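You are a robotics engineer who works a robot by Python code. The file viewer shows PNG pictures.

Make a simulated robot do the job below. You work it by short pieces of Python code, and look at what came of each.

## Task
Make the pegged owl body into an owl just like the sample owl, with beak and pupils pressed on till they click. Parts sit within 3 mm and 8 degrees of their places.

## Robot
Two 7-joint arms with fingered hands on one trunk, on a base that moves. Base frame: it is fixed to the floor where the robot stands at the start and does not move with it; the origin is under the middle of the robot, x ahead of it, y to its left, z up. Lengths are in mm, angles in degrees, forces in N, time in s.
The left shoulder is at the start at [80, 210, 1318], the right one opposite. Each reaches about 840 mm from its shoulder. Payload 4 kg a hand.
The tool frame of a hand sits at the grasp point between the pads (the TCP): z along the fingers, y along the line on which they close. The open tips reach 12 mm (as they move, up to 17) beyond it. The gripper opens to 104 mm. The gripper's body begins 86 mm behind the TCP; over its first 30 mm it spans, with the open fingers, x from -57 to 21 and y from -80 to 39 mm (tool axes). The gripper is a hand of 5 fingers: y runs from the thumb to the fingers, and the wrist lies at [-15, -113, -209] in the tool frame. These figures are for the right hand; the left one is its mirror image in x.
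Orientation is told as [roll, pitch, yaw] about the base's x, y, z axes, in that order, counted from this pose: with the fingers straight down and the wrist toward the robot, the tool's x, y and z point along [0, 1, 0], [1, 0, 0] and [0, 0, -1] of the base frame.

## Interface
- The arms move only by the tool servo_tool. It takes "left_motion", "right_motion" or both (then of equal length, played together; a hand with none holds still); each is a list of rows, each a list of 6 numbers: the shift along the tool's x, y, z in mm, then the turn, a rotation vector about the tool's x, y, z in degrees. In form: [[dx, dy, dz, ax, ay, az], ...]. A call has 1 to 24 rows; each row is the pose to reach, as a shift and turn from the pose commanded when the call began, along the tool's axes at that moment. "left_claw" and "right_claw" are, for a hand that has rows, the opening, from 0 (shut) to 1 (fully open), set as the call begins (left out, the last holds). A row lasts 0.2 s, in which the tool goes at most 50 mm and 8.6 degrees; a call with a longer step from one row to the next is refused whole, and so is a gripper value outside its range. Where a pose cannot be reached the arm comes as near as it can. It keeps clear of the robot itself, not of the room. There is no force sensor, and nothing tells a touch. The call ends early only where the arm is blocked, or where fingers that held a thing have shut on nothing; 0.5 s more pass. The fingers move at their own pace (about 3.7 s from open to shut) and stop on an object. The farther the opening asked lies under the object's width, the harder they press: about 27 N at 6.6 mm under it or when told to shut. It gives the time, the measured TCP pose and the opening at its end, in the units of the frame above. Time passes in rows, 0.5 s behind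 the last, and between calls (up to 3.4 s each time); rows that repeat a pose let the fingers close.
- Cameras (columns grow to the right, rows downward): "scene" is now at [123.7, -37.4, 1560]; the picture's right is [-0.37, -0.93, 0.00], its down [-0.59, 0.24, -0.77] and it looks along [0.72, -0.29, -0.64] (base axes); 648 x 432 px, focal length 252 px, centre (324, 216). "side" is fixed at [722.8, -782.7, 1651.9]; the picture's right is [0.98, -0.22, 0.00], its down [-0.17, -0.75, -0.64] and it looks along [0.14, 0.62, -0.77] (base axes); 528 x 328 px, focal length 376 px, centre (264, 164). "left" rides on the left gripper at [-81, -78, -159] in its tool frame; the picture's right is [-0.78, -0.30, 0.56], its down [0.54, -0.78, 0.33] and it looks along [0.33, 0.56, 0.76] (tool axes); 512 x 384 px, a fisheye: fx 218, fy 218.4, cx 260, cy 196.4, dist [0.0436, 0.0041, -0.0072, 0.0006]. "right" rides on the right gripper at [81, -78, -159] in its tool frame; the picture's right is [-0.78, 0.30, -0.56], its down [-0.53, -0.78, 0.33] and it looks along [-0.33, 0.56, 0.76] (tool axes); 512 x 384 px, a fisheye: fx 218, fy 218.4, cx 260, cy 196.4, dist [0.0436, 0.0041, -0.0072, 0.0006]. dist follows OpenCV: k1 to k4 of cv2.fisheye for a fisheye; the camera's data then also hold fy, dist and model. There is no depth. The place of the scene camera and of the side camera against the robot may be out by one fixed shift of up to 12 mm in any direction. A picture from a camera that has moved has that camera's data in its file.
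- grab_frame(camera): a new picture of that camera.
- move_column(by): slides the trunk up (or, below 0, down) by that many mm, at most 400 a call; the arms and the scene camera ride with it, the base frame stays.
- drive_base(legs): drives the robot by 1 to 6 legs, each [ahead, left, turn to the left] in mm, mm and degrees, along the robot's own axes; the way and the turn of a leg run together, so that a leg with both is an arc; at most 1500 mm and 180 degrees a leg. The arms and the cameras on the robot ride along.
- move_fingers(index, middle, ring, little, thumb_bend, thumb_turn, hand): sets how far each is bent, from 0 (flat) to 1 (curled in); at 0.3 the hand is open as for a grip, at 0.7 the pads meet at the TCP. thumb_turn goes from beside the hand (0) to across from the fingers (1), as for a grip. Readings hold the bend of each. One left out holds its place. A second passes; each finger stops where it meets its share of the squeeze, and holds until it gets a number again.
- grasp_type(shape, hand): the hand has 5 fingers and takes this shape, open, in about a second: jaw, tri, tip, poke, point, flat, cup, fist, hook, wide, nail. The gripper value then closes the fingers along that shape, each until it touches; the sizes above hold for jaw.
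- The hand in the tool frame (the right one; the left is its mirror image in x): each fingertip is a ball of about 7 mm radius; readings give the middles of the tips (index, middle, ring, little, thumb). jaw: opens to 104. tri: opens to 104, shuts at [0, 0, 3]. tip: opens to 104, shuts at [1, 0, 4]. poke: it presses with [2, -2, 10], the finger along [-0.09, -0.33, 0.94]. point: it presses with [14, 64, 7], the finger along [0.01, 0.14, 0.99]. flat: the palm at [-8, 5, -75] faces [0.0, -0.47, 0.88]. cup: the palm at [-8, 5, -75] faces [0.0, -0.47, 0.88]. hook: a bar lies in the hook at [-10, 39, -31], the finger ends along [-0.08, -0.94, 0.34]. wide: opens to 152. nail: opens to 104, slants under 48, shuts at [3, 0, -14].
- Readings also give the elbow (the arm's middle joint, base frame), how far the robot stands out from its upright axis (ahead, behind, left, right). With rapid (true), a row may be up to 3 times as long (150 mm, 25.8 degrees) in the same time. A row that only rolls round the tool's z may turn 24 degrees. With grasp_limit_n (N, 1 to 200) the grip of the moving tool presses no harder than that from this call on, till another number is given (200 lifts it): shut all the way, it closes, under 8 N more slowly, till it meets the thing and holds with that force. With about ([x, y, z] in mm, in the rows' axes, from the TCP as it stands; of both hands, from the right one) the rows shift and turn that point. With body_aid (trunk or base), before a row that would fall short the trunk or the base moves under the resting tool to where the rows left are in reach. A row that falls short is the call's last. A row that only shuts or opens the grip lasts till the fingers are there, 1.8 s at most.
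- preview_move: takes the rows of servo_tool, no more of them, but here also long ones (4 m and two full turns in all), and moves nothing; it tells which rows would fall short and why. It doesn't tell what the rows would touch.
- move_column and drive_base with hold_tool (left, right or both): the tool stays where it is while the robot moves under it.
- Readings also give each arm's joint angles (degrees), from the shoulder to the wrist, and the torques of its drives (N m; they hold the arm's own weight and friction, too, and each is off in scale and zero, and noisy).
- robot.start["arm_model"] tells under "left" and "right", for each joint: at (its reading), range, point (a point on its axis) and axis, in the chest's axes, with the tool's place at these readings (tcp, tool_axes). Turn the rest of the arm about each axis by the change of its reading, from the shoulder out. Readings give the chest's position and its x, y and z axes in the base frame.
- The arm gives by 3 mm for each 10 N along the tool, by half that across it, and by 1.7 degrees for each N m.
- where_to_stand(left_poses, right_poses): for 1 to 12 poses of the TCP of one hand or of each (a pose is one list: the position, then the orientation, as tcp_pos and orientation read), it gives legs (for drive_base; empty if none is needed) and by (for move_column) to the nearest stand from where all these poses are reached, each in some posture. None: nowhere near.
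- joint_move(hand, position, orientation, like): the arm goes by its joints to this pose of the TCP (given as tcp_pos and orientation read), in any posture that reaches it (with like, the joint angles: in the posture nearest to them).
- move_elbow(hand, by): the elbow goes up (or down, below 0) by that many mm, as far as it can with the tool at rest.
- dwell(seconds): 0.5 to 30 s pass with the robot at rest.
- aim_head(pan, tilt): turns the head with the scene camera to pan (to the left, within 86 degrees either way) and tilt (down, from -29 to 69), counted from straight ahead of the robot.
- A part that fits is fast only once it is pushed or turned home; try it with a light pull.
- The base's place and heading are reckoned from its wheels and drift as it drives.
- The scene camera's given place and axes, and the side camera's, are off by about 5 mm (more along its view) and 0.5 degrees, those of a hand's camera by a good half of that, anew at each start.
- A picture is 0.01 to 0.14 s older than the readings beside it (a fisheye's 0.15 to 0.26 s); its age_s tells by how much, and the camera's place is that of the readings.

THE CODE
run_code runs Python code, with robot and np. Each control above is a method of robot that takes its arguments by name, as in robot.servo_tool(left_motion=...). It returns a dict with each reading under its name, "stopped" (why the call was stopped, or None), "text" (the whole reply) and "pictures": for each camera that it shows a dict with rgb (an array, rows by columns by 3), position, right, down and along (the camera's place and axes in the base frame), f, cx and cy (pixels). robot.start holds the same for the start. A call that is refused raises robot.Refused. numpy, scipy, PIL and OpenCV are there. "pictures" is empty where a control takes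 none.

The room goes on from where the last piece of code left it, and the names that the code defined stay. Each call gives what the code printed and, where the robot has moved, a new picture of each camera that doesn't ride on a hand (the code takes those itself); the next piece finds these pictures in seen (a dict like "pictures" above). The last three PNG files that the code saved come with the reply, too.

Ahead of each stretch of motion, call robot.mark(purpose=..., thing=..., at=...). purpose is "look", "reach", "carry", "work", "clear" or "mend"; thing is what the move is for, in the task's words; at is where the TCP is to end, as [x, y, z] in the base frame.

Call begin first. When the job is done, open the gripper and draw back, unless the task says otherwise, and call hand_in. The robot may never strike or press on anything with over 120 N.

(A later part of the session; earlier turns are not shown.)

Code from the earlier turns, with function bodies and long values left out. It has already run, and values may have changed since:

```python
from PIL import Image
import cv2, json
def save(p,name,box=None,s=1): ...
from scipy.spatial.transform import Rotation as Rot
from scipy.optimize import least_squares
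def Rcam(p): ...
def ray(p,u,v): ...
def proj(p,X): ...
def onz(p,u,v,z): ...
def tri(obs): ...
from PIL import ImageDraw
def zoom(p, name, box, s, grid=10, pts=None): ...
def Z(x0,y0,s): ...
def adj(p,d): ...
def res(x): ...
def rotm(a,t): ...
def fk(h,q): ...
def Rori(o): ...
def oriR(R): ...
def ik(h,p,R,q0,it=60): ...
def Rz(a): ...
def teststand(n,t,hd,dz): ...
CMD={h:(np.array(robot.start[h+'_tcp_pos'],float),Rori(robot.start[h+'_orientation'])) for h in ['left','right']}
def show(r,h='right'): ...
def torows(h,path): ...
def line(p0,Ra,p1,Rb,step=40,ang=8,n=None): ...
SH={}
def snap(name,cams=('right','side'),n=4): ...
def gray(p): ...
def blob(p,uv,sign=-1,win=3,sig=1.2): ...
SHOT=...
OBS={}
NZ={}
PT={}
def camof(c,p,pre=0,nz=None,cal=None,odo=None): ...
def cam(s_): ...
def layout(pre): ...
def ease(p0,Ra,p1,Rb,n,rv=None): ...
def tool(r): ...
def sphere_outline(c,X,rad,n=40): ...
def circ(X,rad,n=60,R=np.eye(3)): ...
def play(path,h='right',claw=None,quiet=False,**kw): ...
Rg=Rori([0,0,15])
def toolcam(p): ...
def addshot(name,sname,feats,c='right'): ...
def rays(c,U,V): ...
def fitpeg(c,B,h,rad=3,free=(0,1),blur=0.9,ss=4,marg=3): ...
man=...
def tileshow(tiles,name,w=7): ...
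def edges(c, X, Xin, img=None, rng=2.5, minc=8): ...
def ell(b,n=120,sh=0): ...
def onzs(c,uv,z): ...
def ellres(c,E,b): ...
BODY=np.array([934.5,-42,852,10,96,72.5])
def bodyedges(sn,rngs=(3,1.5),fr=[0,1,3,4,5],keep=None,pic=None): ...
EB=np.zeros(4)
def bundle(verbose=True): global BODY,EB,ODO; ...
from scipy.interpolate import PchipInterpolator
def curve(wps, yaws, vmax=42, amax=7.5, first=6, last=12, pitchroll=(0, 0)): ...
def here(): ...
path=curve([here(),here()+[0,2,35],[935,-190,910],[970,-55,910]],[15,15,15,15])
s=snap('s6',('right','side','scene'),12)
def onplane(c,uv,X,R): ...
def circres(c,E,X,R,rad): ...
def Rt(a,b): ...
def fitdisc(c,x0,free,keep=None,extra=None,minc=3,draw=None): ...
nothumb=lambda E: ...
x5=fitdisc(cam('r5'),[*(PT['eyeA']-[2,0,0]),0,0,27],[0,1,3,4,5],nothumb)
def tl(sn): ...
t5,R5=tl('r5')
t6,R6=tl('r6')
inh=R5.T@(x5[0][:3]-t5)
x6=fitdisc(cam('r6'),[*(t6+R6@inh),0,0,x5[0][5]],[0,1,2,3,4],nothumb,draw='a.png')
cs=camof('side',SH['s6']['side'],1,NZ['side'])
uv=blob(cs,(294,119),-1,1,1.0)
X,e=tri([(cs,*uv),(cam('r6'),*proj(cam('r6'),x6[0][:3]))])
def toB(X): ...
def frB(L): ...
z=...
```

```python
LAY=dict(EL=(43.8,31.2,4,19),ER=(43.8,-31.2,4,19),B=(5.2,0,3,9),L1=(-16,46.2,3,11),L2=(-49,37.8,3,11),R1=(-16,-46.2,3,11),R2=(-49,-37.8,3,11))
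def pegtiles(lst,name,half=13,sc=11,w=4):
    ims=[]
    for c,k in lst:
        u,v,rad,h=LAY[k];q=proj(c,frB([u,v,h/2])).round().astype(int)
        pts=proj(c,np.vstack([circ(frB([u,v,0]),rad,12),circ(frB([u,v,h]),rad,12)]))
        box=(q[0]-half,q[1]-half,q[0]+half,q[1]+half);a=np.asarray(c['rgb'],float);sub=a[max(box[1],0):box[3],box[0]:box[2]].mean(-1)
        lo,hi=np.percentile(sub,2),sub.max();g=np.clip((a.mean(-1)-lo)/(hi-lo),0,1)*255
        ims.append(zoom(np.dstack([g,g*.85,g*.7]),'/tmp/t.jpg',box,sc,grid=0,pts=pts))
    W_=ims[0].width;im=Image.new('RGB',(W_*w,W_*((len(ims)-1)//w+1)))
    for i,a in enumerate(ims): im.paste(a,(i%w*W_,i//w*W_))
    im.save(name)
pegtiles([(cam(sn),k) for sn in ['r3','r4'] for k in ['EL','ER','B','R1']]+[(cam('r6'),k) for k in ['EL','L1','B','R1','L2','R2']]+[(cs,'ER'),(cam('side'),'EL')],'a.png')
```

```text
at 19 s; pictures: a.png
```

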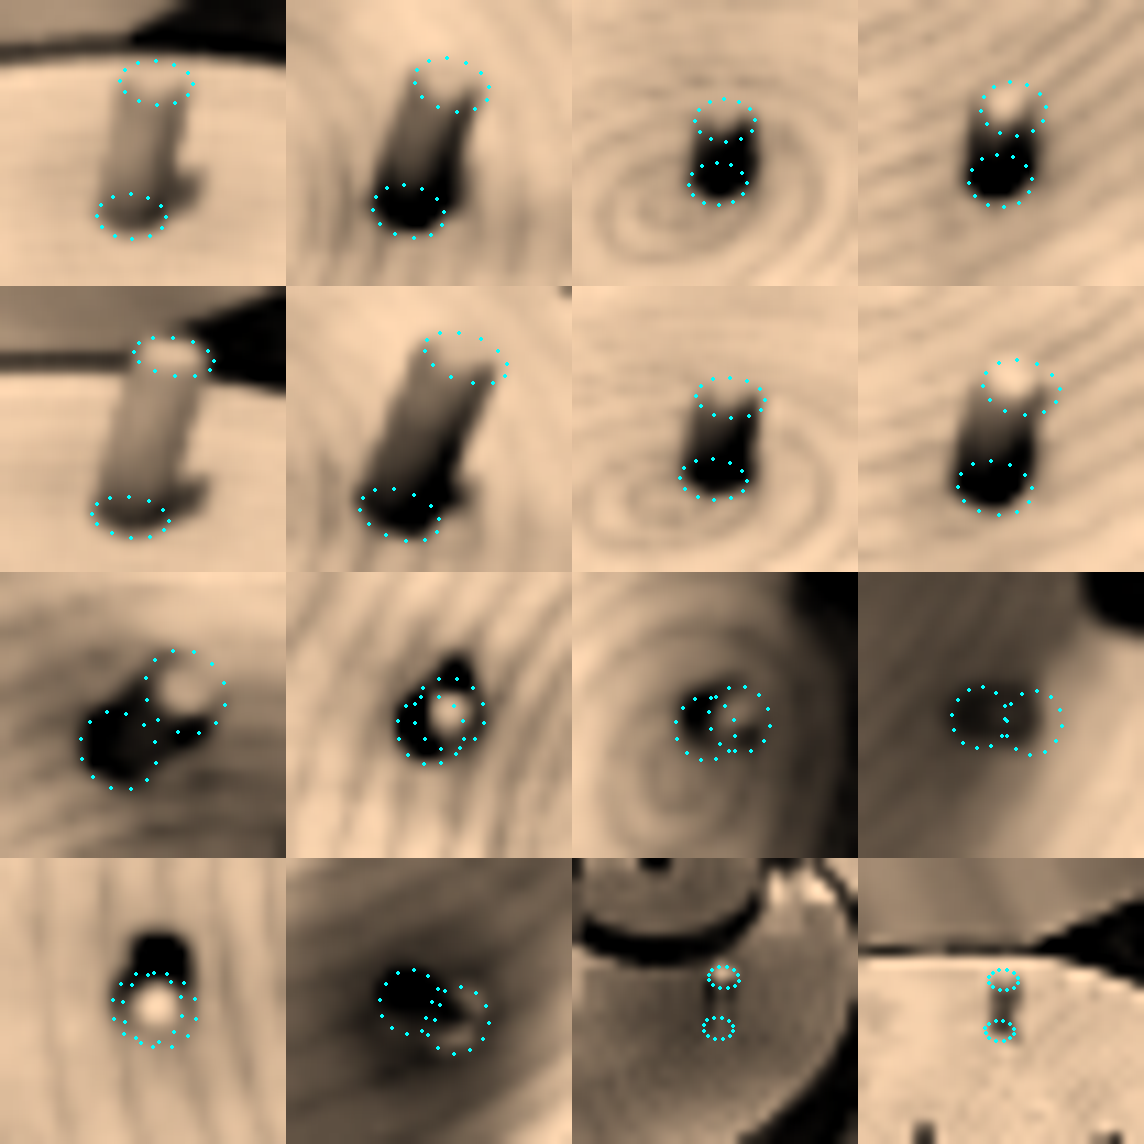

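```python
BODY0=BODY.copy()
D6=np.array([966.15,-56.0,906.9]);INH=R6.T@(D6-t6)
tgt=frB([43.8,31.2,19+4+11]);d=tgt-D6;print(d)
r=play(curve([here(),here()+d*[.8,.8,.35],here()+d],[15]*3,first=12,last=6))
s=snap('s7',('right','side'),8);save(s['right'],'a.png',None,2)
SHOT['r7']=('right',s['right'],0)
def bodyfit(c,keep=None,fr=[0,1,2,3],rngs=(3,1.5),draw=None):
    b=BODY.copy()
    for rng in rngs:
        E,ix=edges(c,ell(b),ell(b,sh=1),rng=rng,minc=10);m=np.abs(ix-60)>9
        if keep is not None: m&=keep(E)
        E=E[m]
        def f(x): bb=b.copy();bb[fr]=x;return np.r_[ellres(c,E,bb)-EB[3 if c.get('model') else 1],(bb[2]-BODY[2])*.5]
        s=least_squares(f,b[fr],loss='cauchy',f_scale=.25);b[fr]=s.x
    if draw: zoom(c,draw,(100,100,400,384),3,pts=E[np.abs(s.fun[:len(E)])<.4,:2])
    print('body',b,len(E),np.median(np.abs(s.fun)).round(3));return b
c=cam('r7');t7,R7=tl('r7')
b=bodyfit(c,keep=lambda E:(E[:,0]<215)|(E[:,1]>305),draw='b.png')
x=fitdisc(c,[*(t7+R7@INH),0,0,27.36],[0,1,2,3,4],nothumb);print(x,R7.T@(x[0][:3]-t7),INH)
print('disc in body frame',(x[0][:3]-b[:3])@Rz(b[3]),toB(x[0][:3]))
cs=camof('side',s['side'],1,NZ['side']);uv=blob(cs,proj(cs,x[0][:3]),-1,1,1.0);print(uv,proj(cs,x[0][:3]))
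zoom(s['side'],'c.png',(255,80,325,145),12)
```

```text
[  7.49  51.11 -20.22]
t 20.3 stopped None | tcp [977.7, -6.3, 890.0] [-0.2, 0.0, 15.2] w 46.8 | cmd [977.49  -3.89 889.78] [ 0.  0. 15.]
  tips [[9.2, 28.8, 3.8], [-8.8, 27.8, 2.6], [-25.4, -4.4, -64.3], [-36.8, -6.0, -70.3], [0.2, -34.1, 2.9]] bend [0.53, 0.54, 1.0, 1.0, 0.52, 1.0]
  q [16.0, 44.4, 17.4, 69.6, -15.1, -75.0, 2.9] tau [0.31, 14.03, -1.49, 5.45, -0.06, 0.98, 0.04] elbow [613.7, -131.0, 969.0] chest [243.7, -182.5, 1198.0]
body [935.85 -42.09 851.83   9.73  94.84  72.51] 53 0.067
(array([974.48,  -4.05, 885.53,  -1.68,  -0.31,  27.36]), 48, np.float64(0.099)) [ 1.89 -3.32  3.83] [ 1.78 -3.19  3.82]
disc in body frame [44.5  30.97 33.7 ] [44.78 31.88 32.85]
(np.float64(291.2), np.float64(111.45)) [291.15 111.93]
at 20 s; pictures: scene, side, a.png, b.png, c.png
```

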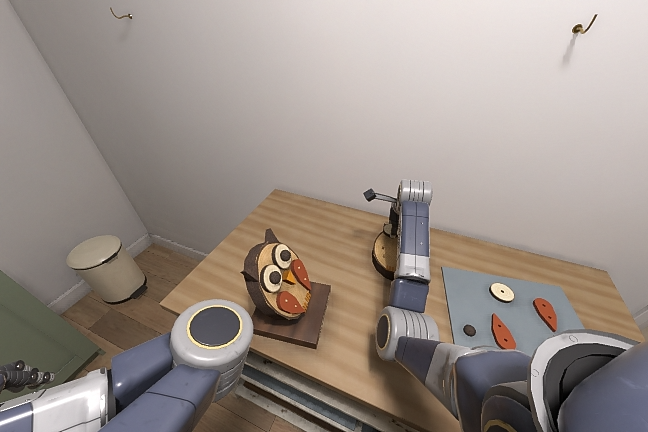

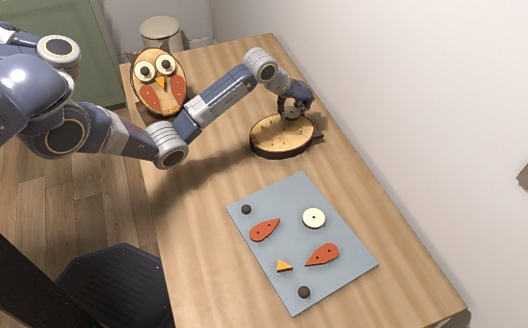

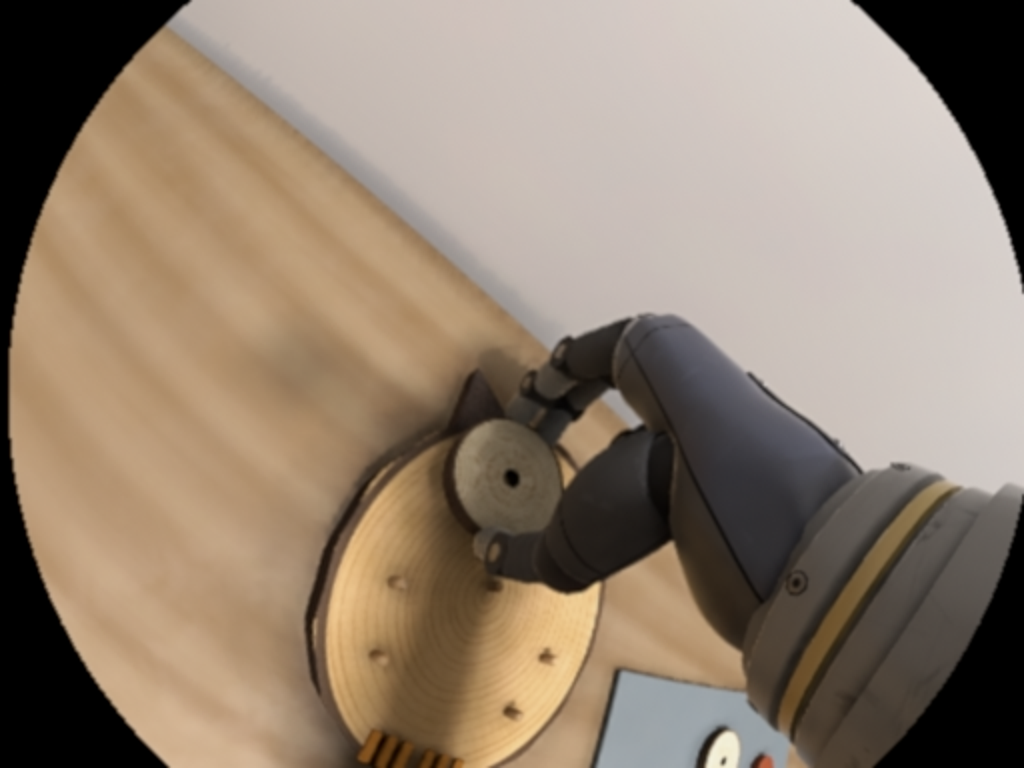

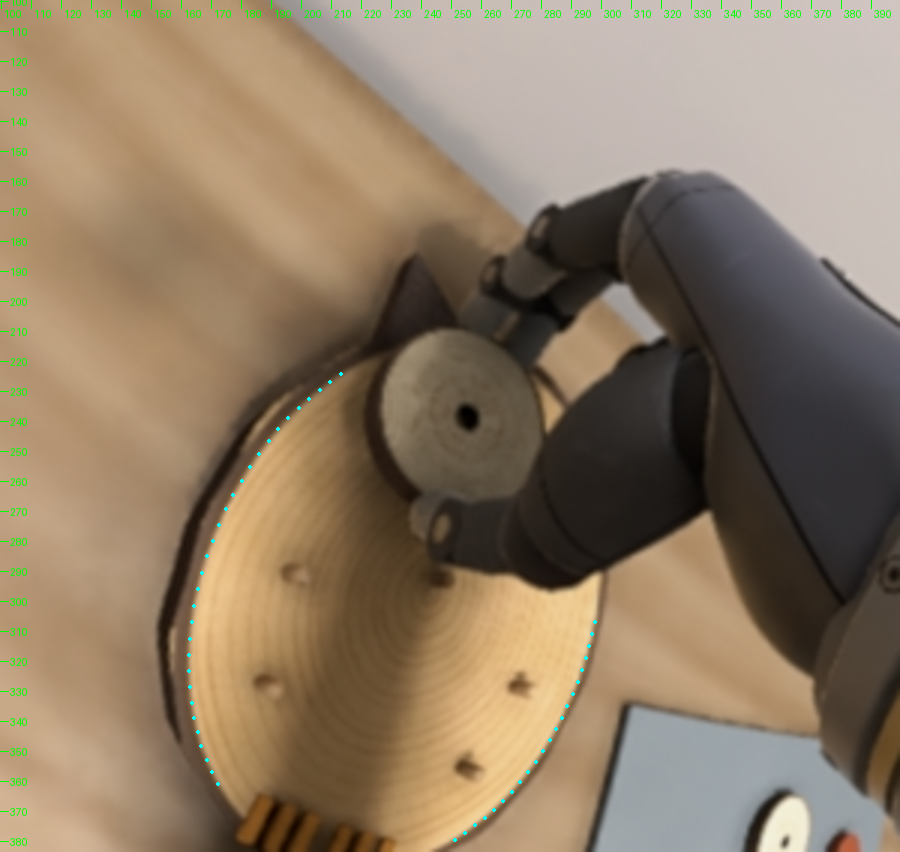

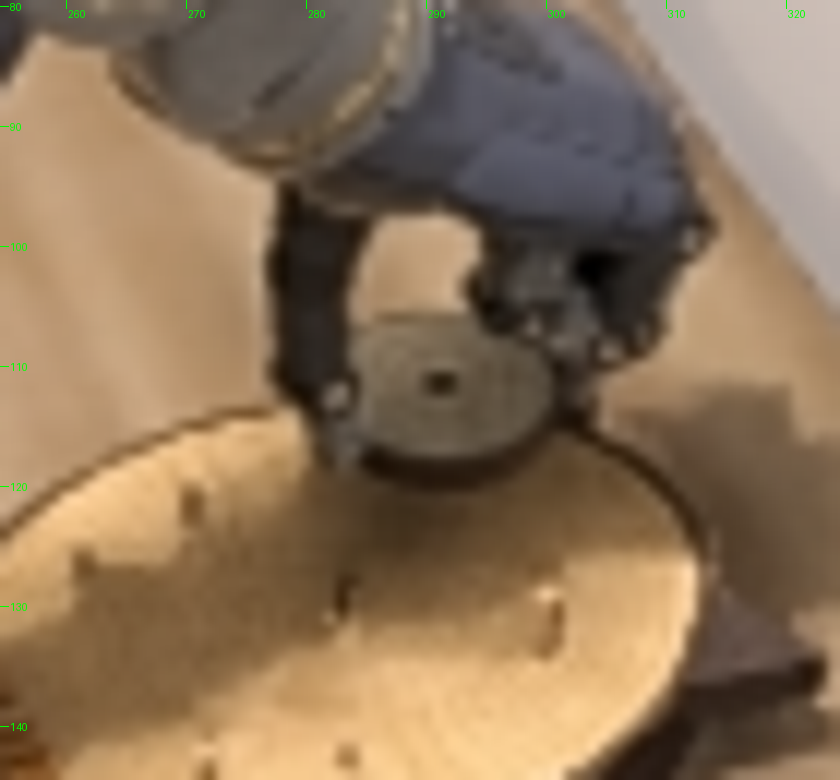

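```python
p=here()+[-.3,0,0]
r=play([([p[0],p[1],z],Rg) for z in [886,883,880,876,872,868.5,866.3]])
s=snap('s8',('right','side'),6);zoom(s['right'],'a.png',(160,170,320,384),5);zoom(s['side'],'c.png',(255,80,325,145),12)
SHOT['r8']=('right',s['right'],0);c=cam('r8');t8,R8=tl('r8')
b=bodyfit(c,keep=lambda E:(E[:,0]<218)|(E[:,1]>305))
x=fitdisc(c,[*(t8+R8@INH),0,0,27.36],[0,1,2,3,4],nothumb);print(x,R8.T@(x[0][:3]-t8),INH,t8)
print('disc in body frame',(x[0][:3]-b[:3])@Rz(b[3]),toB(x[0][:3]))
```

```text
t 22.1 stopped None | tcp [977.2, -6.1, 866.8] [-0.1, -0.1, 15.2] w 46.7 | cmd [977.19  -3.89 866.3 ] [ 0.  0. 15.]
  tips [[9.2, 28.8, 3.8], [-8.8, 27.8, 2.6], [-25.4, -4.4, -64.3], [-36.8, -6.0, -70.3], [0.2, -34.1, 2.9]] bend [0.53, 0.54, 1.0, 1.0, 0.52, 1.0]
  q [16.0, 42.5, 17.6, 68.1, -14.8, -71.5, 3.5] tau [0.28, 13.47, -1.32, 5.37, -0.29, 0.81, 0.03] elbow [606.8, -133.5, 964.5] chest [243.3, -182.5, 1198.0]
body [936.54 -42.28 852.92   9.9   94.84  72.51] 48 0.08
(array([974.19,  -3.81, 865.33,  -1.38,   0.34,  27.36]), 48, np.float64(0.108)) [ 2.48 -4.03  2.3 ] [ 1.78 -3.19  3.82] [978.73  -5.14 867.64]
disc in body frame [43.7  31.42 12.41] [44.54 32.17 12.65]
at 22 s; pictures: scene, side, a.png, c.png
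```

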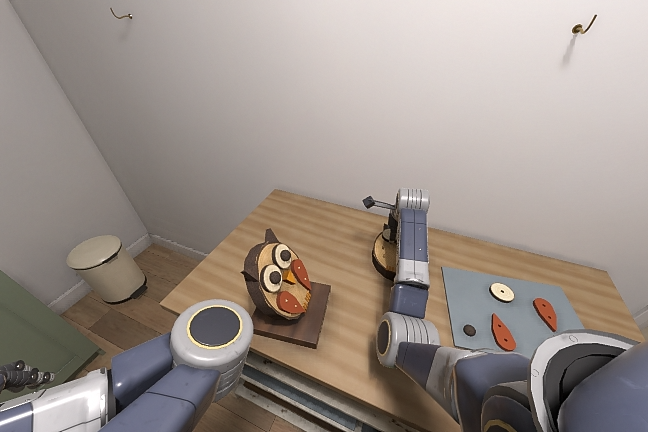

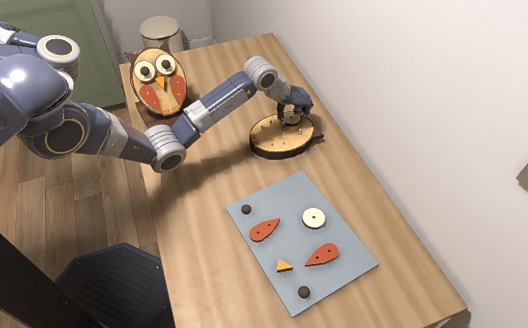

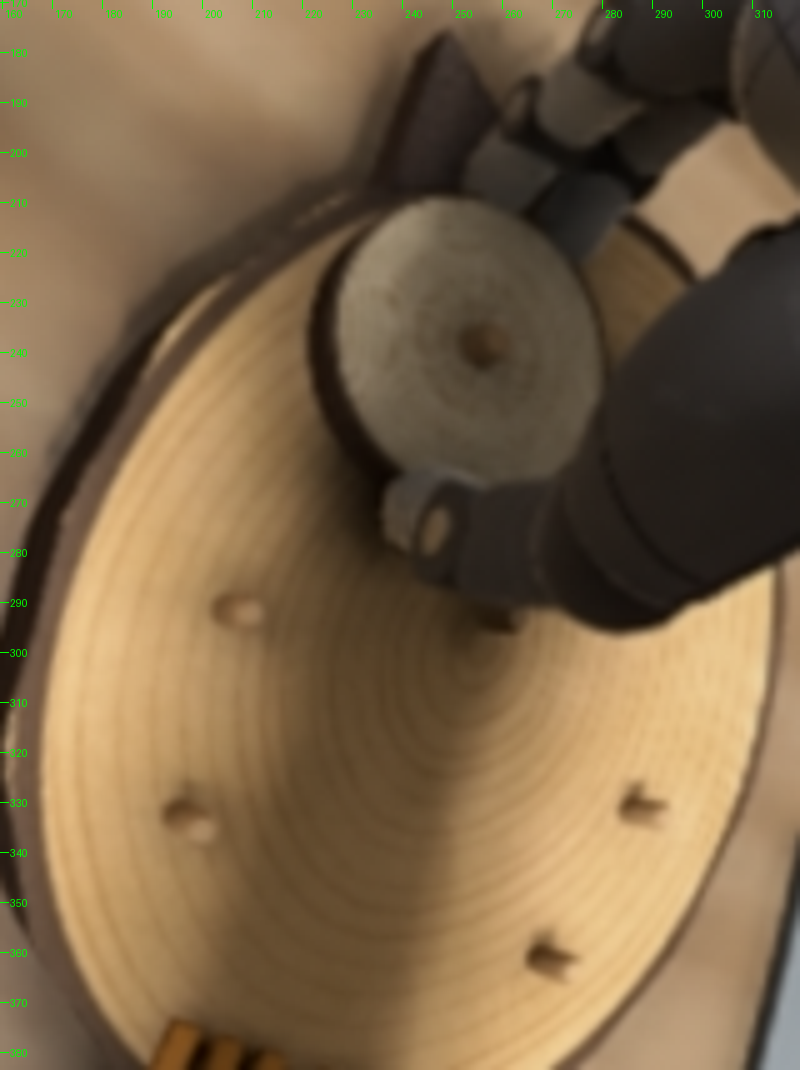

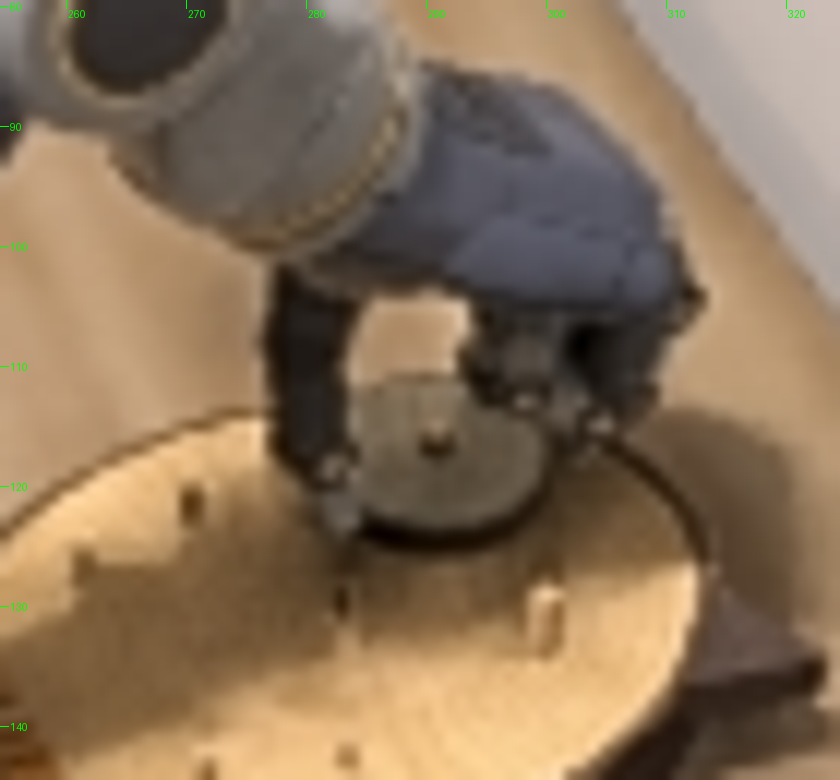

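```python
robot.mark(purpose='clear',thing='first eye disc',at=[977,-4,900])
r=play([(here()-[0,0,.3],Rg)],claw=0.68)
robot.mark(purpose='reach',thing='second eye disc',at=[939,-333,839])
G=np.array([939.3,-332.3,838.3])
r=play(curve([here(),here()+[0,0,30],[972,-50,915],[945,-290,900],G+[0,0,25],G],[15]*6,first=8,last=5))
s=snap('s9',('right','side'),6);save(s['right'],'a.png',None,2);zoom(s['side'],'c.png',(240,95,335,165),10)
addshot('r9','s9',['eyeB'])
```

```text
t 23.6 stopped None | tcp [978.6, -6.2, 866.2] [-0.2, -0.1, 15.2] w 71.1 | cmd [977.19  -3.89 866.  ] [ 0.  0. 15.]
  tips [[9.2, 43.6, 4.6], [-9.0, 41.7, 3.3], [-23.9, -7.4, -57.3], [-36.6, -7.8, -63.5], [0.8, -42.8, 3.2]] bend [0.41, 0.43, 0.96, 0.98, 0.43, 0.99]
  q [16.0, 42.4, 17.6, 68.0, -14.8, -71.5, 3.4] tau [-0.39, 13.99, -1.59, 5.65, -0.12, 0.75, 0.06] elbow [606.8, -133.5, 964.5] chest [243.5, -182.6, 1198.0]
t 26.8 stopped None | tcp [939.3, -335.3, 840.8] [-0.1, -0.2, 14.8] w 70.7 | cmd [ 939.3 -332.3  838.3] [ 0.  0. 15.]
  tips [[9.6, 43.1, 4.3], [-8.8, 43.2, 4.6], [-25.2, -6.5, -55.0], [-37.1, -7.6, -61.8], [0.8, -42.8, 3.2]] bend [0.43, 0.43, 0.95, 0.96, 0.43, 0.99]
  q [47.6, 31.3, 33.5, 83.2, 8.4, -82.0, -43.2] tau [-0.72, 9.36, -1.41, 4.61, 0.29, 0.39, 0.04] elbow [596.9, -229.7, 933.2] chest [244.1, -183.3, 1196.9]
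eyeB [257.2  234.75] pred [258.08 235.48]
at 27 s; pictures: scene, side, a.png, c.png
```

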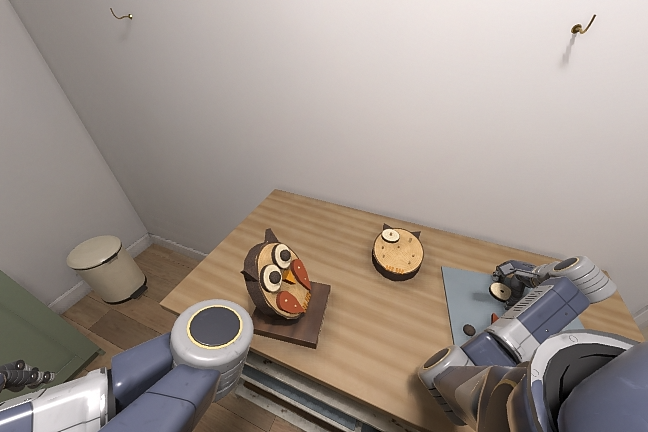

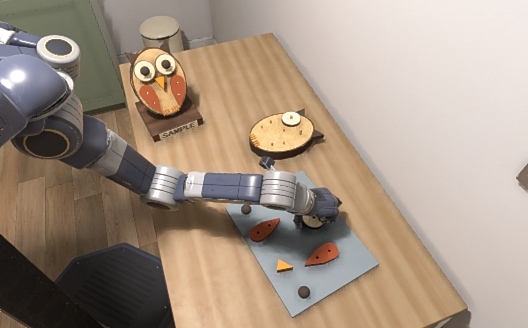

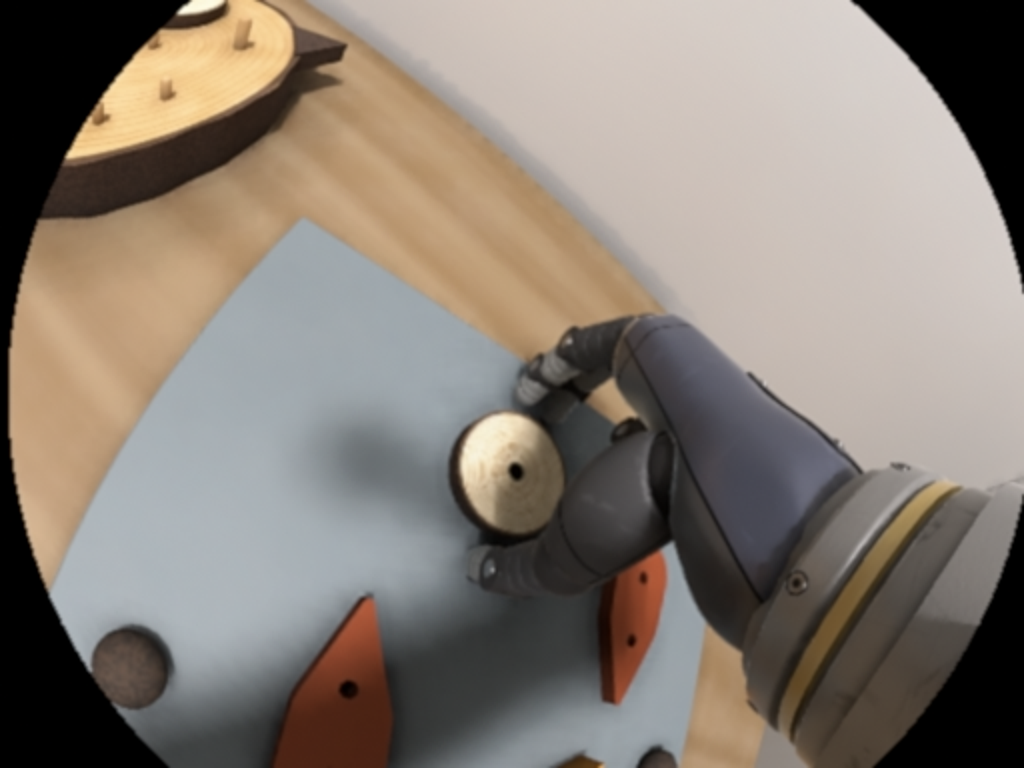

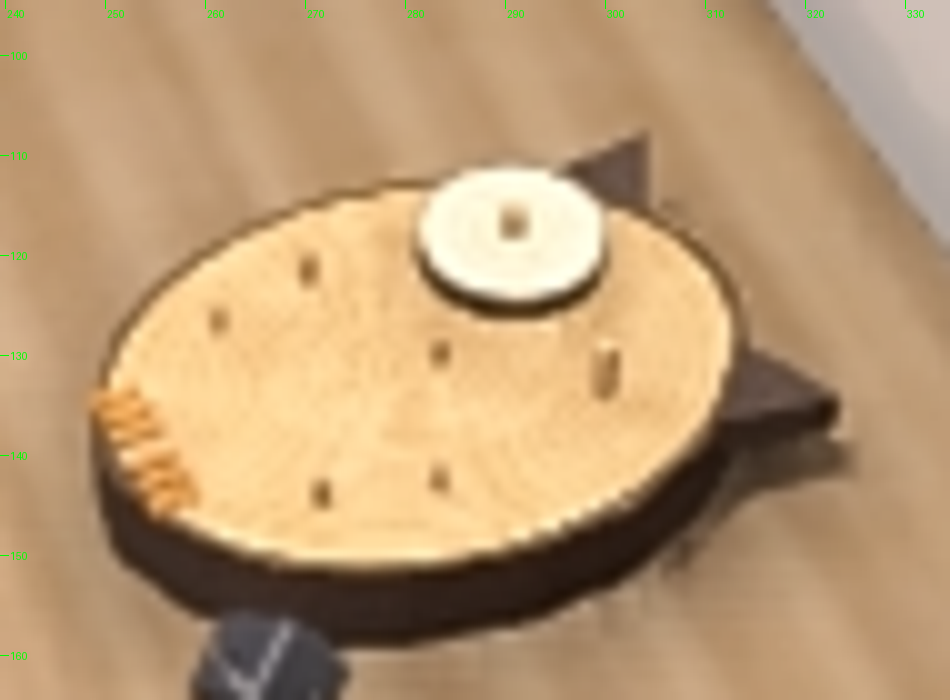

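```python
addshot('r9','s9',['wA2','wB1','wB2']);OBS[('r9','m2')]=(Z(0,0,2)(303,217),.5)
addshot('r7','s7',['eyeB']) if False else None
bodyedges('r7',fr=[0,1,3],keep=lambda E:(E[:,0]<215)|(E[:,1]>305))
bundle('ewm')
def sidecam(s): return camof('side',s['side'],1,NZ['side'])
cs=sidecam(SH['s9']);b=bodyfit(cs,fr=[0,1,3],rngs=(1.5,1),keep=lambda E:(E[:,0]<278)|(E[:,1]>122));b=bodyfit(cam('side'),fr=[0,1,3],rngs=(1.5,1),keep=lambda E:(E[:,0]<278)|(E[:,1]>122))
x=fitdisc(cs,[*frB([43.8,31.2,10]),0,0,27.4],[0,2,5]);print('seated disc',toB(x[0][:3]),x)
robot.mark(purpose='reach',thing='second eye disc',at=[939,-333,839])
r=play([(here()+[-.3,1,.3],Rg)],claw=0,grasp_limit_n=10)
s=snap('s10',('right',),6);SHOT['r10']=('right',s['right'],0)
robot.mark(purpose='carry',thing='second eye disc',at=[988,-66,866])
T=np.array([977.2,-3.9,889.8])+frB([43.8,-31.2,0])-frB([43.8,31.2,0])
r=play(curve([here(),here()+[0,2,35],[950,-270,903],T+[-5,-30,12],T],[15]*5,first=6,last=6))
s=snap('s11',('right','side'),8);save(s['right'],'a.png',None,2);zoom(s['side'],'c.png',(255,85,335,165),10)
```

```text
wA2 [173.25 343.65] pred [174.65 345.13]
wB1 [321.25 288.65] pred [322.03 288.95]
wB2 [315.35 320.05] pred [316.46 320.15]
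r7 [935.8  -41.75 852.68   9.63  94.84  72.51] 53 0.051
cost 175.6 dof 998 odo [-2.73 -9.03 -0.93] right [-2.34 -0.02 -0.01  0.1  -0.19  0.31] +- [0.51 0.52 1.37 0.06 0.06 0.07]
body [936.   -42.91 852.14  10.    94.88  72.6 ] +- [1.01 0.57 1.19 0.15 0.19 0.13] EB [-0.01  0.1   0.1   0.22]
{'sc0': [('wB2', array([-0.82,  1.3 ]))], 'l0': [('SL2', array([-0.71, -0.06]))], 'r0': [('wB2', array([-1.44, -0.17]))]}
eyeA [ 922.68 -251.56  836.85] +- [0.94 0.54 1.25]
eyeB [ 939.   -333.05  837.11] +- [0.91 0.56 1.23]
wA1 [ 794.43 -342.16  837.69] +- [0.84 0.55 1.22]
wA2 [ 825.66 -328.88  837.73] +- [0.84 0.52 1.22]
wB1 [ 945.4  -428.27  837.67] +- [0.91 0.61 1.22]
wB2 [ 912.86 -438.12  837.66] +- [0.88 0.6  1.22]
m1 [ 729.8  -243.67  825.27] +- [1.18 0.84 1.65]
m2 [ 958.7  -175.39  825.28] +- [1.07 0.63 1.37]
m3 [1049.98 -480.58  825.99] +- [1.46 0.99 1.77]
m4 [ 821.09 -548.76  824.61] +- [1.18 0.94 1.86]
body [935.92 -42.87 852.14  10.14  94.88  72.6 ] 75 0.059
body [935.92 -42.85 852.14  10.19  94.88  72.6 ] 75 0.058
seated disc [44.69 31.04 10.07] (array([974.62,  -4.58, 862.21,   0.  ,   0.  ,  28.08]), 70, np.float64(0.129))
t 27.4 stopped None | tcp [939.0, -333.2, 840.2] [-0.1, -0.1, 14.8] w 60.0 | cmd [ 939.  -331.3  838.6] [ 0.  0. 15.]
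  tips [[9.0, 35.7, 3.8], [-9.6, 36.4, 3.7], [-25.2, -6.5, -55.0], [-37.1, -7.6, -61.8], [0.1, -38.0, 3.5]] bend [0.48, 0.47, 0.95, 0.96, 0.46, 0.99]
  q [47.6, 31.3, 33.4, 83.2, 8.3, -82.1, -43.1] tau [-0.65, 9.78, -1.7, 4.35, 0.15, 0.26, 0.08] elbow [596.9, -229.7, 933.2] chest [244.1, -183.2, 1196.9]
t 30.2 stopped None | tcp [988.1, -67.5, 892.0] [-0.1, 0.0, 14.7] w 50.4 | cmd [988.03 -65.35 889.8 ] [ 0.  0. 15.]
  tips [[7.7, 32.1, 4.4], [-8.8, 32.8, 4.8], [-25.3, -5.2, -66.1], [-37.0, -5.4, -71.8], [-0.3, -34.3, 3.2]] bend [0.51, 0.51, 1.0, 1.0, 0.5, 1.0]
  q [20.7, 42.7, 21.4, 73.6, -12.0, -76.5, -5.7] tau [-0.5, 13.53, -1.75, 5.86, 0.07, 0.97, 0.05] elbow [614.7, -147.5, 962.0] chest [244.5, -182.9, 1197.3]
at 30 s; pictures: scene, side, a.png, c.png
```

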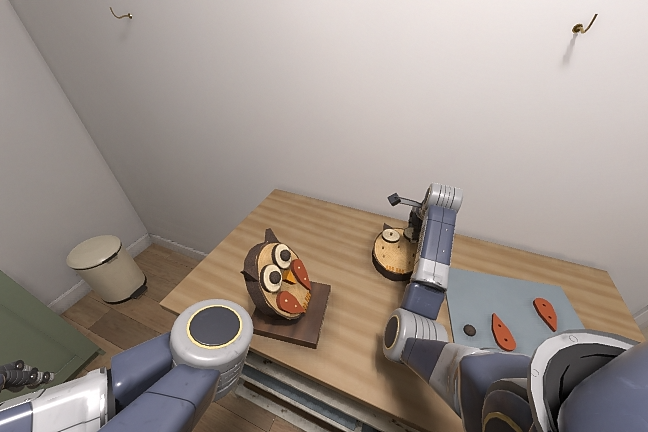

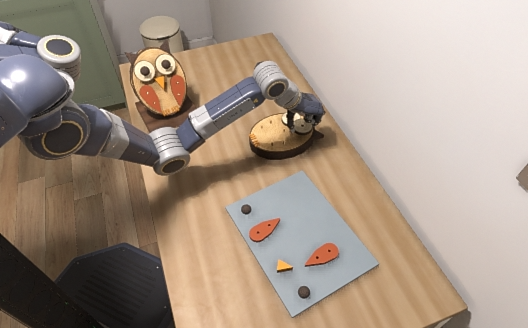

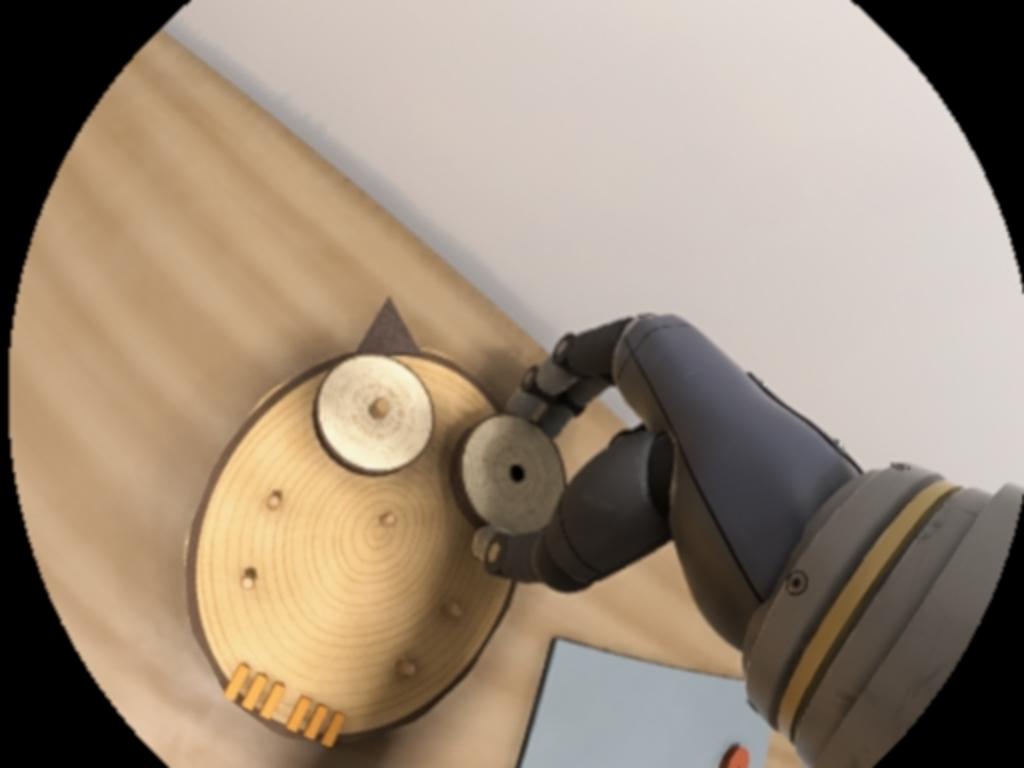

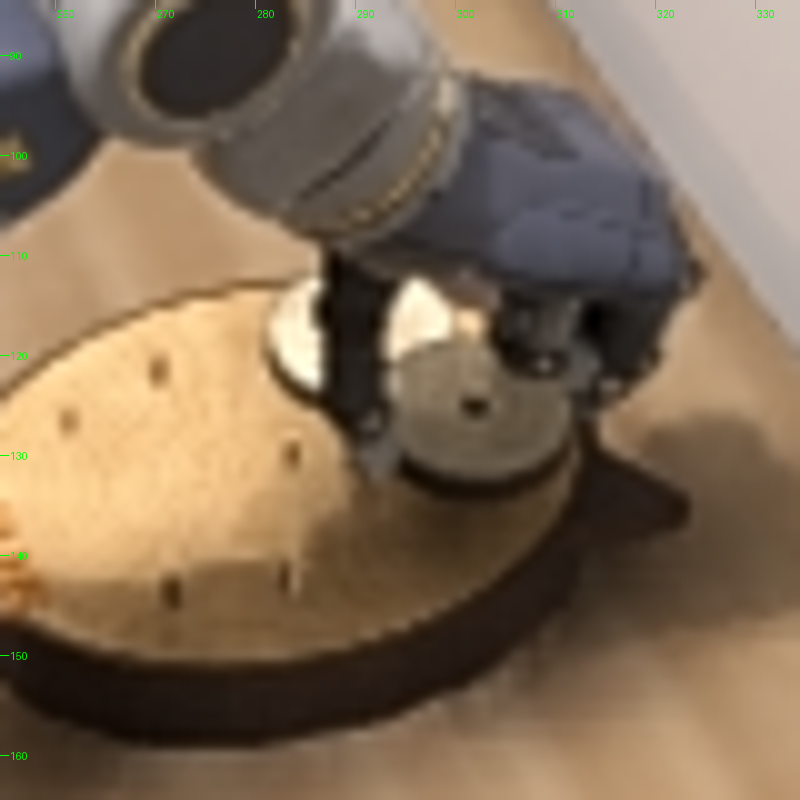

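```python
SHOT['r11']=('right',s['right'],0);c=cam('r11');t,R=tl('r11')
b=bodyfit(c,keep=lambda E:((E[:,0]<155)|(E[:,1]>298)|((E[:,0]>215)&(E[:,0]<243)&(E[:,1]<206))),draw='b.png')
x=fitdisc(c,[*(t+R@[-.5,-1,3]),0,0,27.36],[0,1,2,3,4],nothumb,draw='a.png');print(x,R.T@(x[0][:3]-t),t)
def inb(X,b): return (np.array(X)-b[:3])@Rz(b[3])
print('disc in body frame',inb(x[0][:3],b),toB(x[0][:3]))
x1=fitdisc(c,[*frB([43.8,31.2,10]),0,0,27.4],[0,1,2]);print('first',inb(x1[0][:3],b),x1)
def recam(c,b):
    # camera moved so that the body stands at BODY
    R=Rz(BODY[3]-b[3]);q=dict(c);q['position']=R@(c['position']-b[:3])+BODY[:3]
    for k in ['right','down','along']: q[k]=R@c[k]
    return q
c2=recam(c,b);cs=sidecam(s);uv=blob(cs,(302,125),-1,1,1.0)
X,e=tri([(cs,*uv),(c2,*proj(c,x[0][:3]))]);print(toB(X),e,blob(c,proj(c,x[0][:3]),-1,2,2.6),proj(c,x[0][:3]))
```

```text
body [935.59 -41.89 852.04  10.23  94.88  72.6 ] 60 0.08
(array([987.53, -66.68, 887.41,   1.26,   1.36,  27.36]), 50, np.float64(0.09)) [ 0.05 -0.36  3.38] [987.89 -66.63 890.79]
disc in body frame [ 46.72 -33.61  35.38] [ 46.63 -32.35  35.27]
first [44.31 31.29 10.09] (array([973.63,  -3.24, 862.13,   0.  ,   0.  ,  27.4 ]), 72, np.float64(0.106))
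[ 46.42 -33.15  36.47] [array([-0.1,  0.1]), array([ 0.2, -0.2])] (np.float64(258.15), np.float64(236.2)) [257.68 236.48]
at 30 s; pictures: b.png, a.png
```

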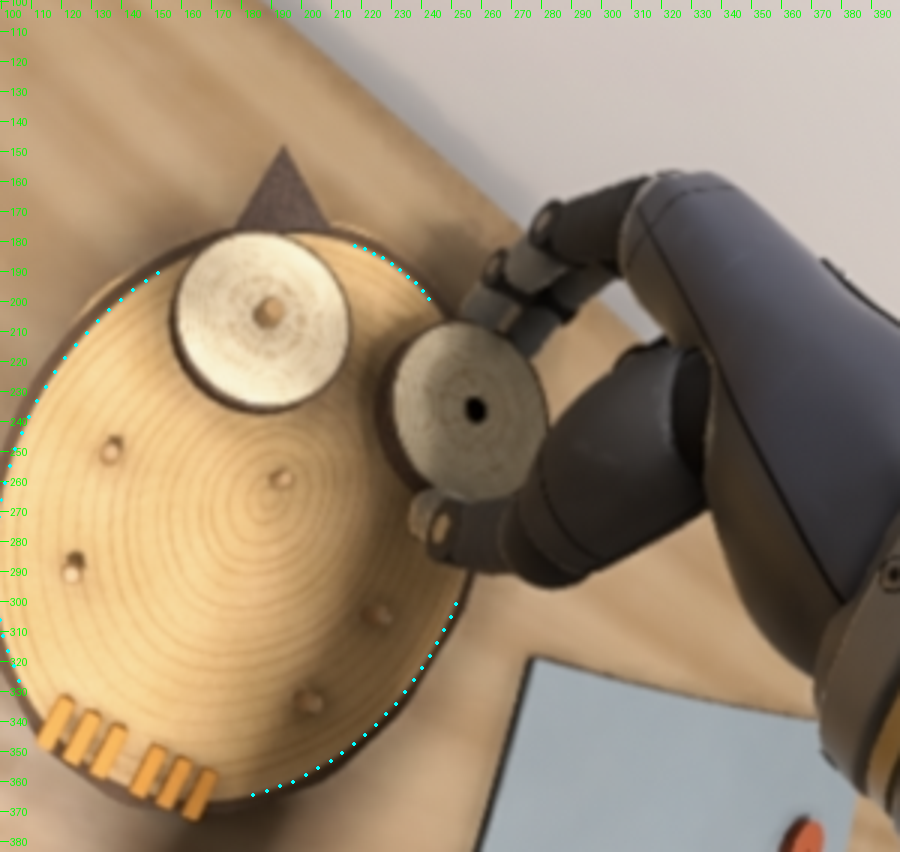

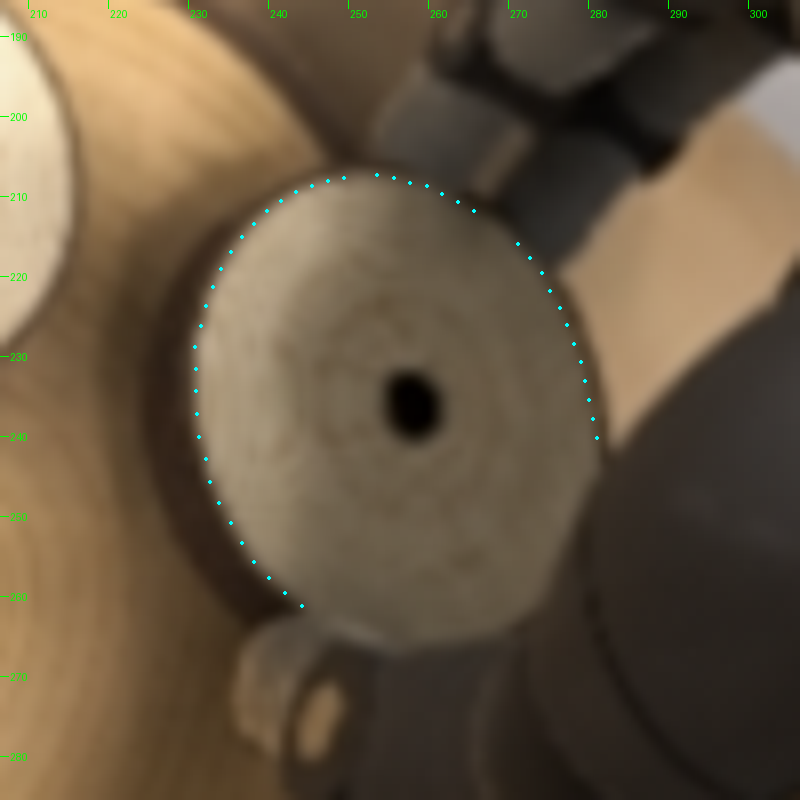

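```python
p=here()+Rz(BODY[3])@[-2.4,2.1,0]
r=play([([p[0],p[1],z],Rg) for z in [887,884.5,882,879,875,871,867.5,864.6]])
s=snap('s12',('right','side'),6);zoom(s['right'],'a.png',(90,130,320,384),4)
SHOT['r12']=('right',s['right'],0);c=cam('r12');t,R=tl('r12')
b=bodyfit(c,keep=lambda E:(E[:,0]<160)|(E[:,1]>305))
x=fitdisc(c,[*(t+R@[0,-.4,3.4]),0,0,27.36],[0,1,2,3,4],nothumb);print(x,R.T@(x[0][:3]-t),t)
print('disc in body frame',inb(x[0][:3],b))
```

```text
t 32.1 stopped None | tcp [984.9, -65.2, 866.9] [-0.1, -0.3, 14.8] w 50.3 | cmd [985.3 -63.7 864.6] [ 0.  0. 15.]
  tips [[7.7, 32.1, 4.4], [-10.0, 31.8, 3.1], [-25.3, -5.2, -66.1], [-37.0, -5.4, -71.8], [0.2, -34.9, 3.7]] bend [0.51, 0.52, 1.0, 1.0, 0.5, 1.0]
  q [20.3, 40.2, 21.7, 72.5, -11.4, -72.8, -5.1] tau [-0.06, 11.37, -1.37, 4.34, -0.19, 0.72, 0.09] elbow [606.5, -150.5, 955.6] chest [243.1, -182.9, 1196.3]
body [936.3  -42.77 851.46   9.93  94.88  72.6 ] 48 0.056
(array([985.19, -65.64, 862.6 ,   0.27,   0.09,  27.36]), 50, np.float64(0.168)) [-0.11 -0.56  3.52] [985.69 -65.39 866.12]
disc in body frame [ 44.21 -30.96  11.14]
at 32 s; pictures: scene, side, a.png
```

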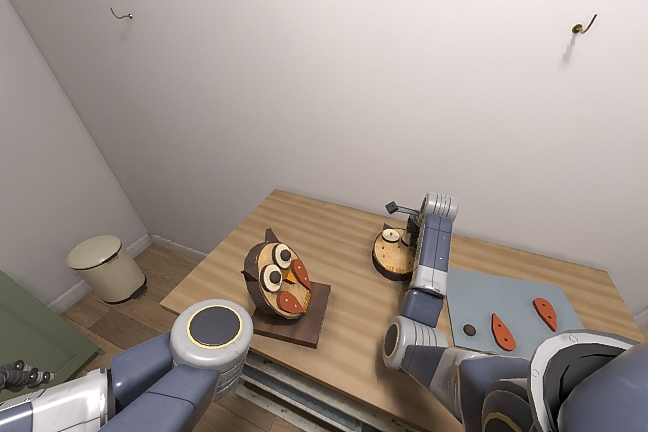

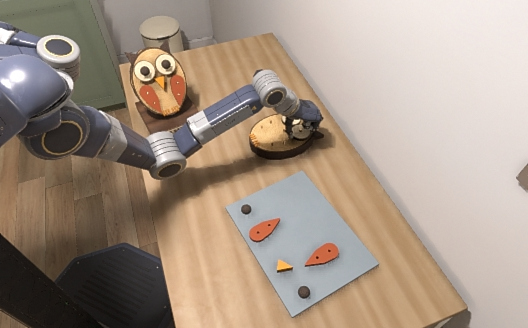

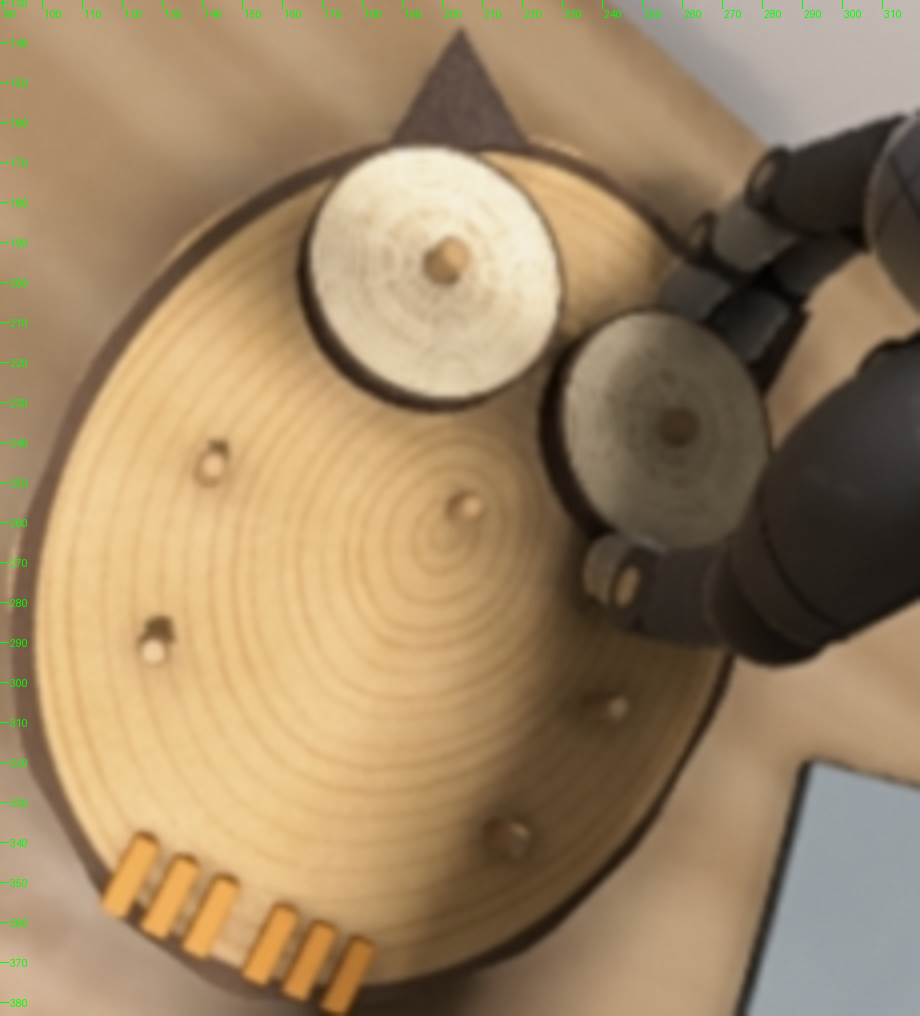

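```python
RC={'r12':recam(c,b),'r11':c2,'r6':cam('r6')}
for sn,cc in RC.items():
    for k in ['B','L1','L2','R1','R2']:
        u,v,rad,h=LAY[k];q=proj(cc,frB([u,v,h]));uv=blob(cc,q,1,2,1.6);print(sn,k,toB(onz(cc,*uv,BODY[2]+h)),'slope',(toB(onz(cc,*uv,BODY[2]+h+1))-toB(onz(cc,*uv,BODY[2]+h)))[:2])
def ortho(c,X,R,half=(60,40),res=.2):
    a,b_=np.meshgrid(np.arange(-half[0],half[0],res),-np.arange(-half[1],half[1],res))
    q=proj(c,np.array(X)+a[...,None]*R[:,0]+b_[...,None]*R[:,1]).astype(np.float32)
    return cv2.remap(np.asarray(c['rgb'],np.float32),q[...,0],q[...,1],cv2.INTER_CUBIC).clip(0,255)
def orthoim(c,X,R,half=(60,40),res=.2,pts=None,gain=1,grid=10):
    im=Image.fromarray((ortho(c,X,R,half,res)*gain).clip(0,255).astype(np.uint8));d=ImageDraw.Draw(im)
    if grid:
      for a in range(-half[0]//grid*grid,half[0]+1,grid):
        for b_ in range(-half[1]//grid*grid,half[1]+1,grid):
            x_,y_=(a+half[0])/res,(half[1]-b_)/res;k=5 if a==b_==0 else 1.5;d.line([x_-k,y_,x_+k,y_],fill=(0,255,0));d.line([x_,y_-k,x_,y_+k],fill=(0,255,0))
    if pts is not None:
        for a,b_ in np.array(pts)[:,:2]:
            x_,y_=(a+half[0])/res,(half[1]-b_)/res;d.ellipse([x_-1,y_-1,x_+1,y_+1],fill=(0,255,255))
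    return im
def mosaic(ims,name,w=2):
    W_=max(i.width for i in ims);H_=max(i.height for i in ims);im=Image.new('RGB',(W_*w,H_*((len(ims)-1)//w+1)))
    for i,a in enumerate(ims): im.paste(a,(i%w*W_,i//w*H_))
    im.save(name)
def wframe(a,b_):
    d=PT[b_]-PT[a];h=np.degrees(np.arctan2(d[1],d[0]));print(a,(PT[a]+PT[b_])/2,h,np.linalg.norm(d));return (PT[a]+PT[b_])/2,Rz(h)
WA=wframe('wA1','wA2');WB=wframe('wB1','wB2')
side16=snap('s12b',('side',),16);cs=sidecam(side16)
oS,RS=layout('S')
def sframe(a,b_):
    d=PT[b_]-PT[a];d/=np.linalg.norm(d);return (PT[a]+PT[b_])/2-RS[:,2]*1,np.array([d,np.cross(RS[:,2],d),RS[:,2]]).T
mosaic([orthoim(cs,*WA),orthoim(cs,*WB),orthoim(cam('r9'),*WA),orthoim(cam('r3'),*WB),orthoim(cam('r2'),*sframe('SL1','SL2')),orthoim(cam('r2'),*sframe('SR1','SR2'))],'a.png')
for k in PT:
    if k[0]=='S': print(k,(PT[k]-oS)@RS)
```

```text
r12 B [4.89 0.8  9.  ] slope [-0.29  0.27]
r12 L1 [-16.35  46.28  11.  ] slope [-0.16 -0.01]
r12 L2 [-48.95  38.15  11.  ] slope [0.04 0.04]
r12 R1 [-16.18 -45.28  11.  ] slope [-0.16  0.56]
r12 R2 [-47.06 -36.42  11.  ] slope [0.03 0.5 ]
r11 B [5.63 0.7  9.  ] slope [-0.24  0.22]
r11 L1 [-15.58  46.34  11.  ] slope [-0.13 -0.02]
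r11 L2 [-48.39  38.4   11.  ] slope [0.05 0.02]
r11 R1 [-15.99 -44.97  11.  ] slope [-0.12  0.47]
r11 R2 [-48.39 -37.19  11.  ] slope [0.05 0.43]
r6 B [5.74 0.46 9.  ] slope [-0.3   0.27]
r6 L1 [-16.02  46.3   11.  ] slope [-0.2   0.05]
r6 L2 [-48.76  38.22  11.  ] slope [-0.04  0.09]
r6 R1 [-12.66 -47.88  11.  ] slope [-0.21  0.51]
r6 R2 [-50.68 -38.46  11.  ] slope [-0.03  0.46]
wA1 [ 810.05 -335.52  837.71] 23.041570900428475 33.93993737703388
wB1 [ 929.13 -433.19  837.67] -163.16482812346908 33.99350846116642
SL1 [16.44 45.85  0.14]
SL2 [-16.44  37.62  -0.14]
SR1 [ 16.32 -46.06  -0.14]
SR2 [-16.32 -37.41   0.14]
Sbtip [11.16 -0.75  5.41]
SbL [47.61 14.19  7.24]
SbR [ 46.67 -13.92   7.08]
SpupL [75.88 30.88  5.87]
SpupR [ 75.53 -31.21   5.88]
at 32 s; pictures: a.png
```

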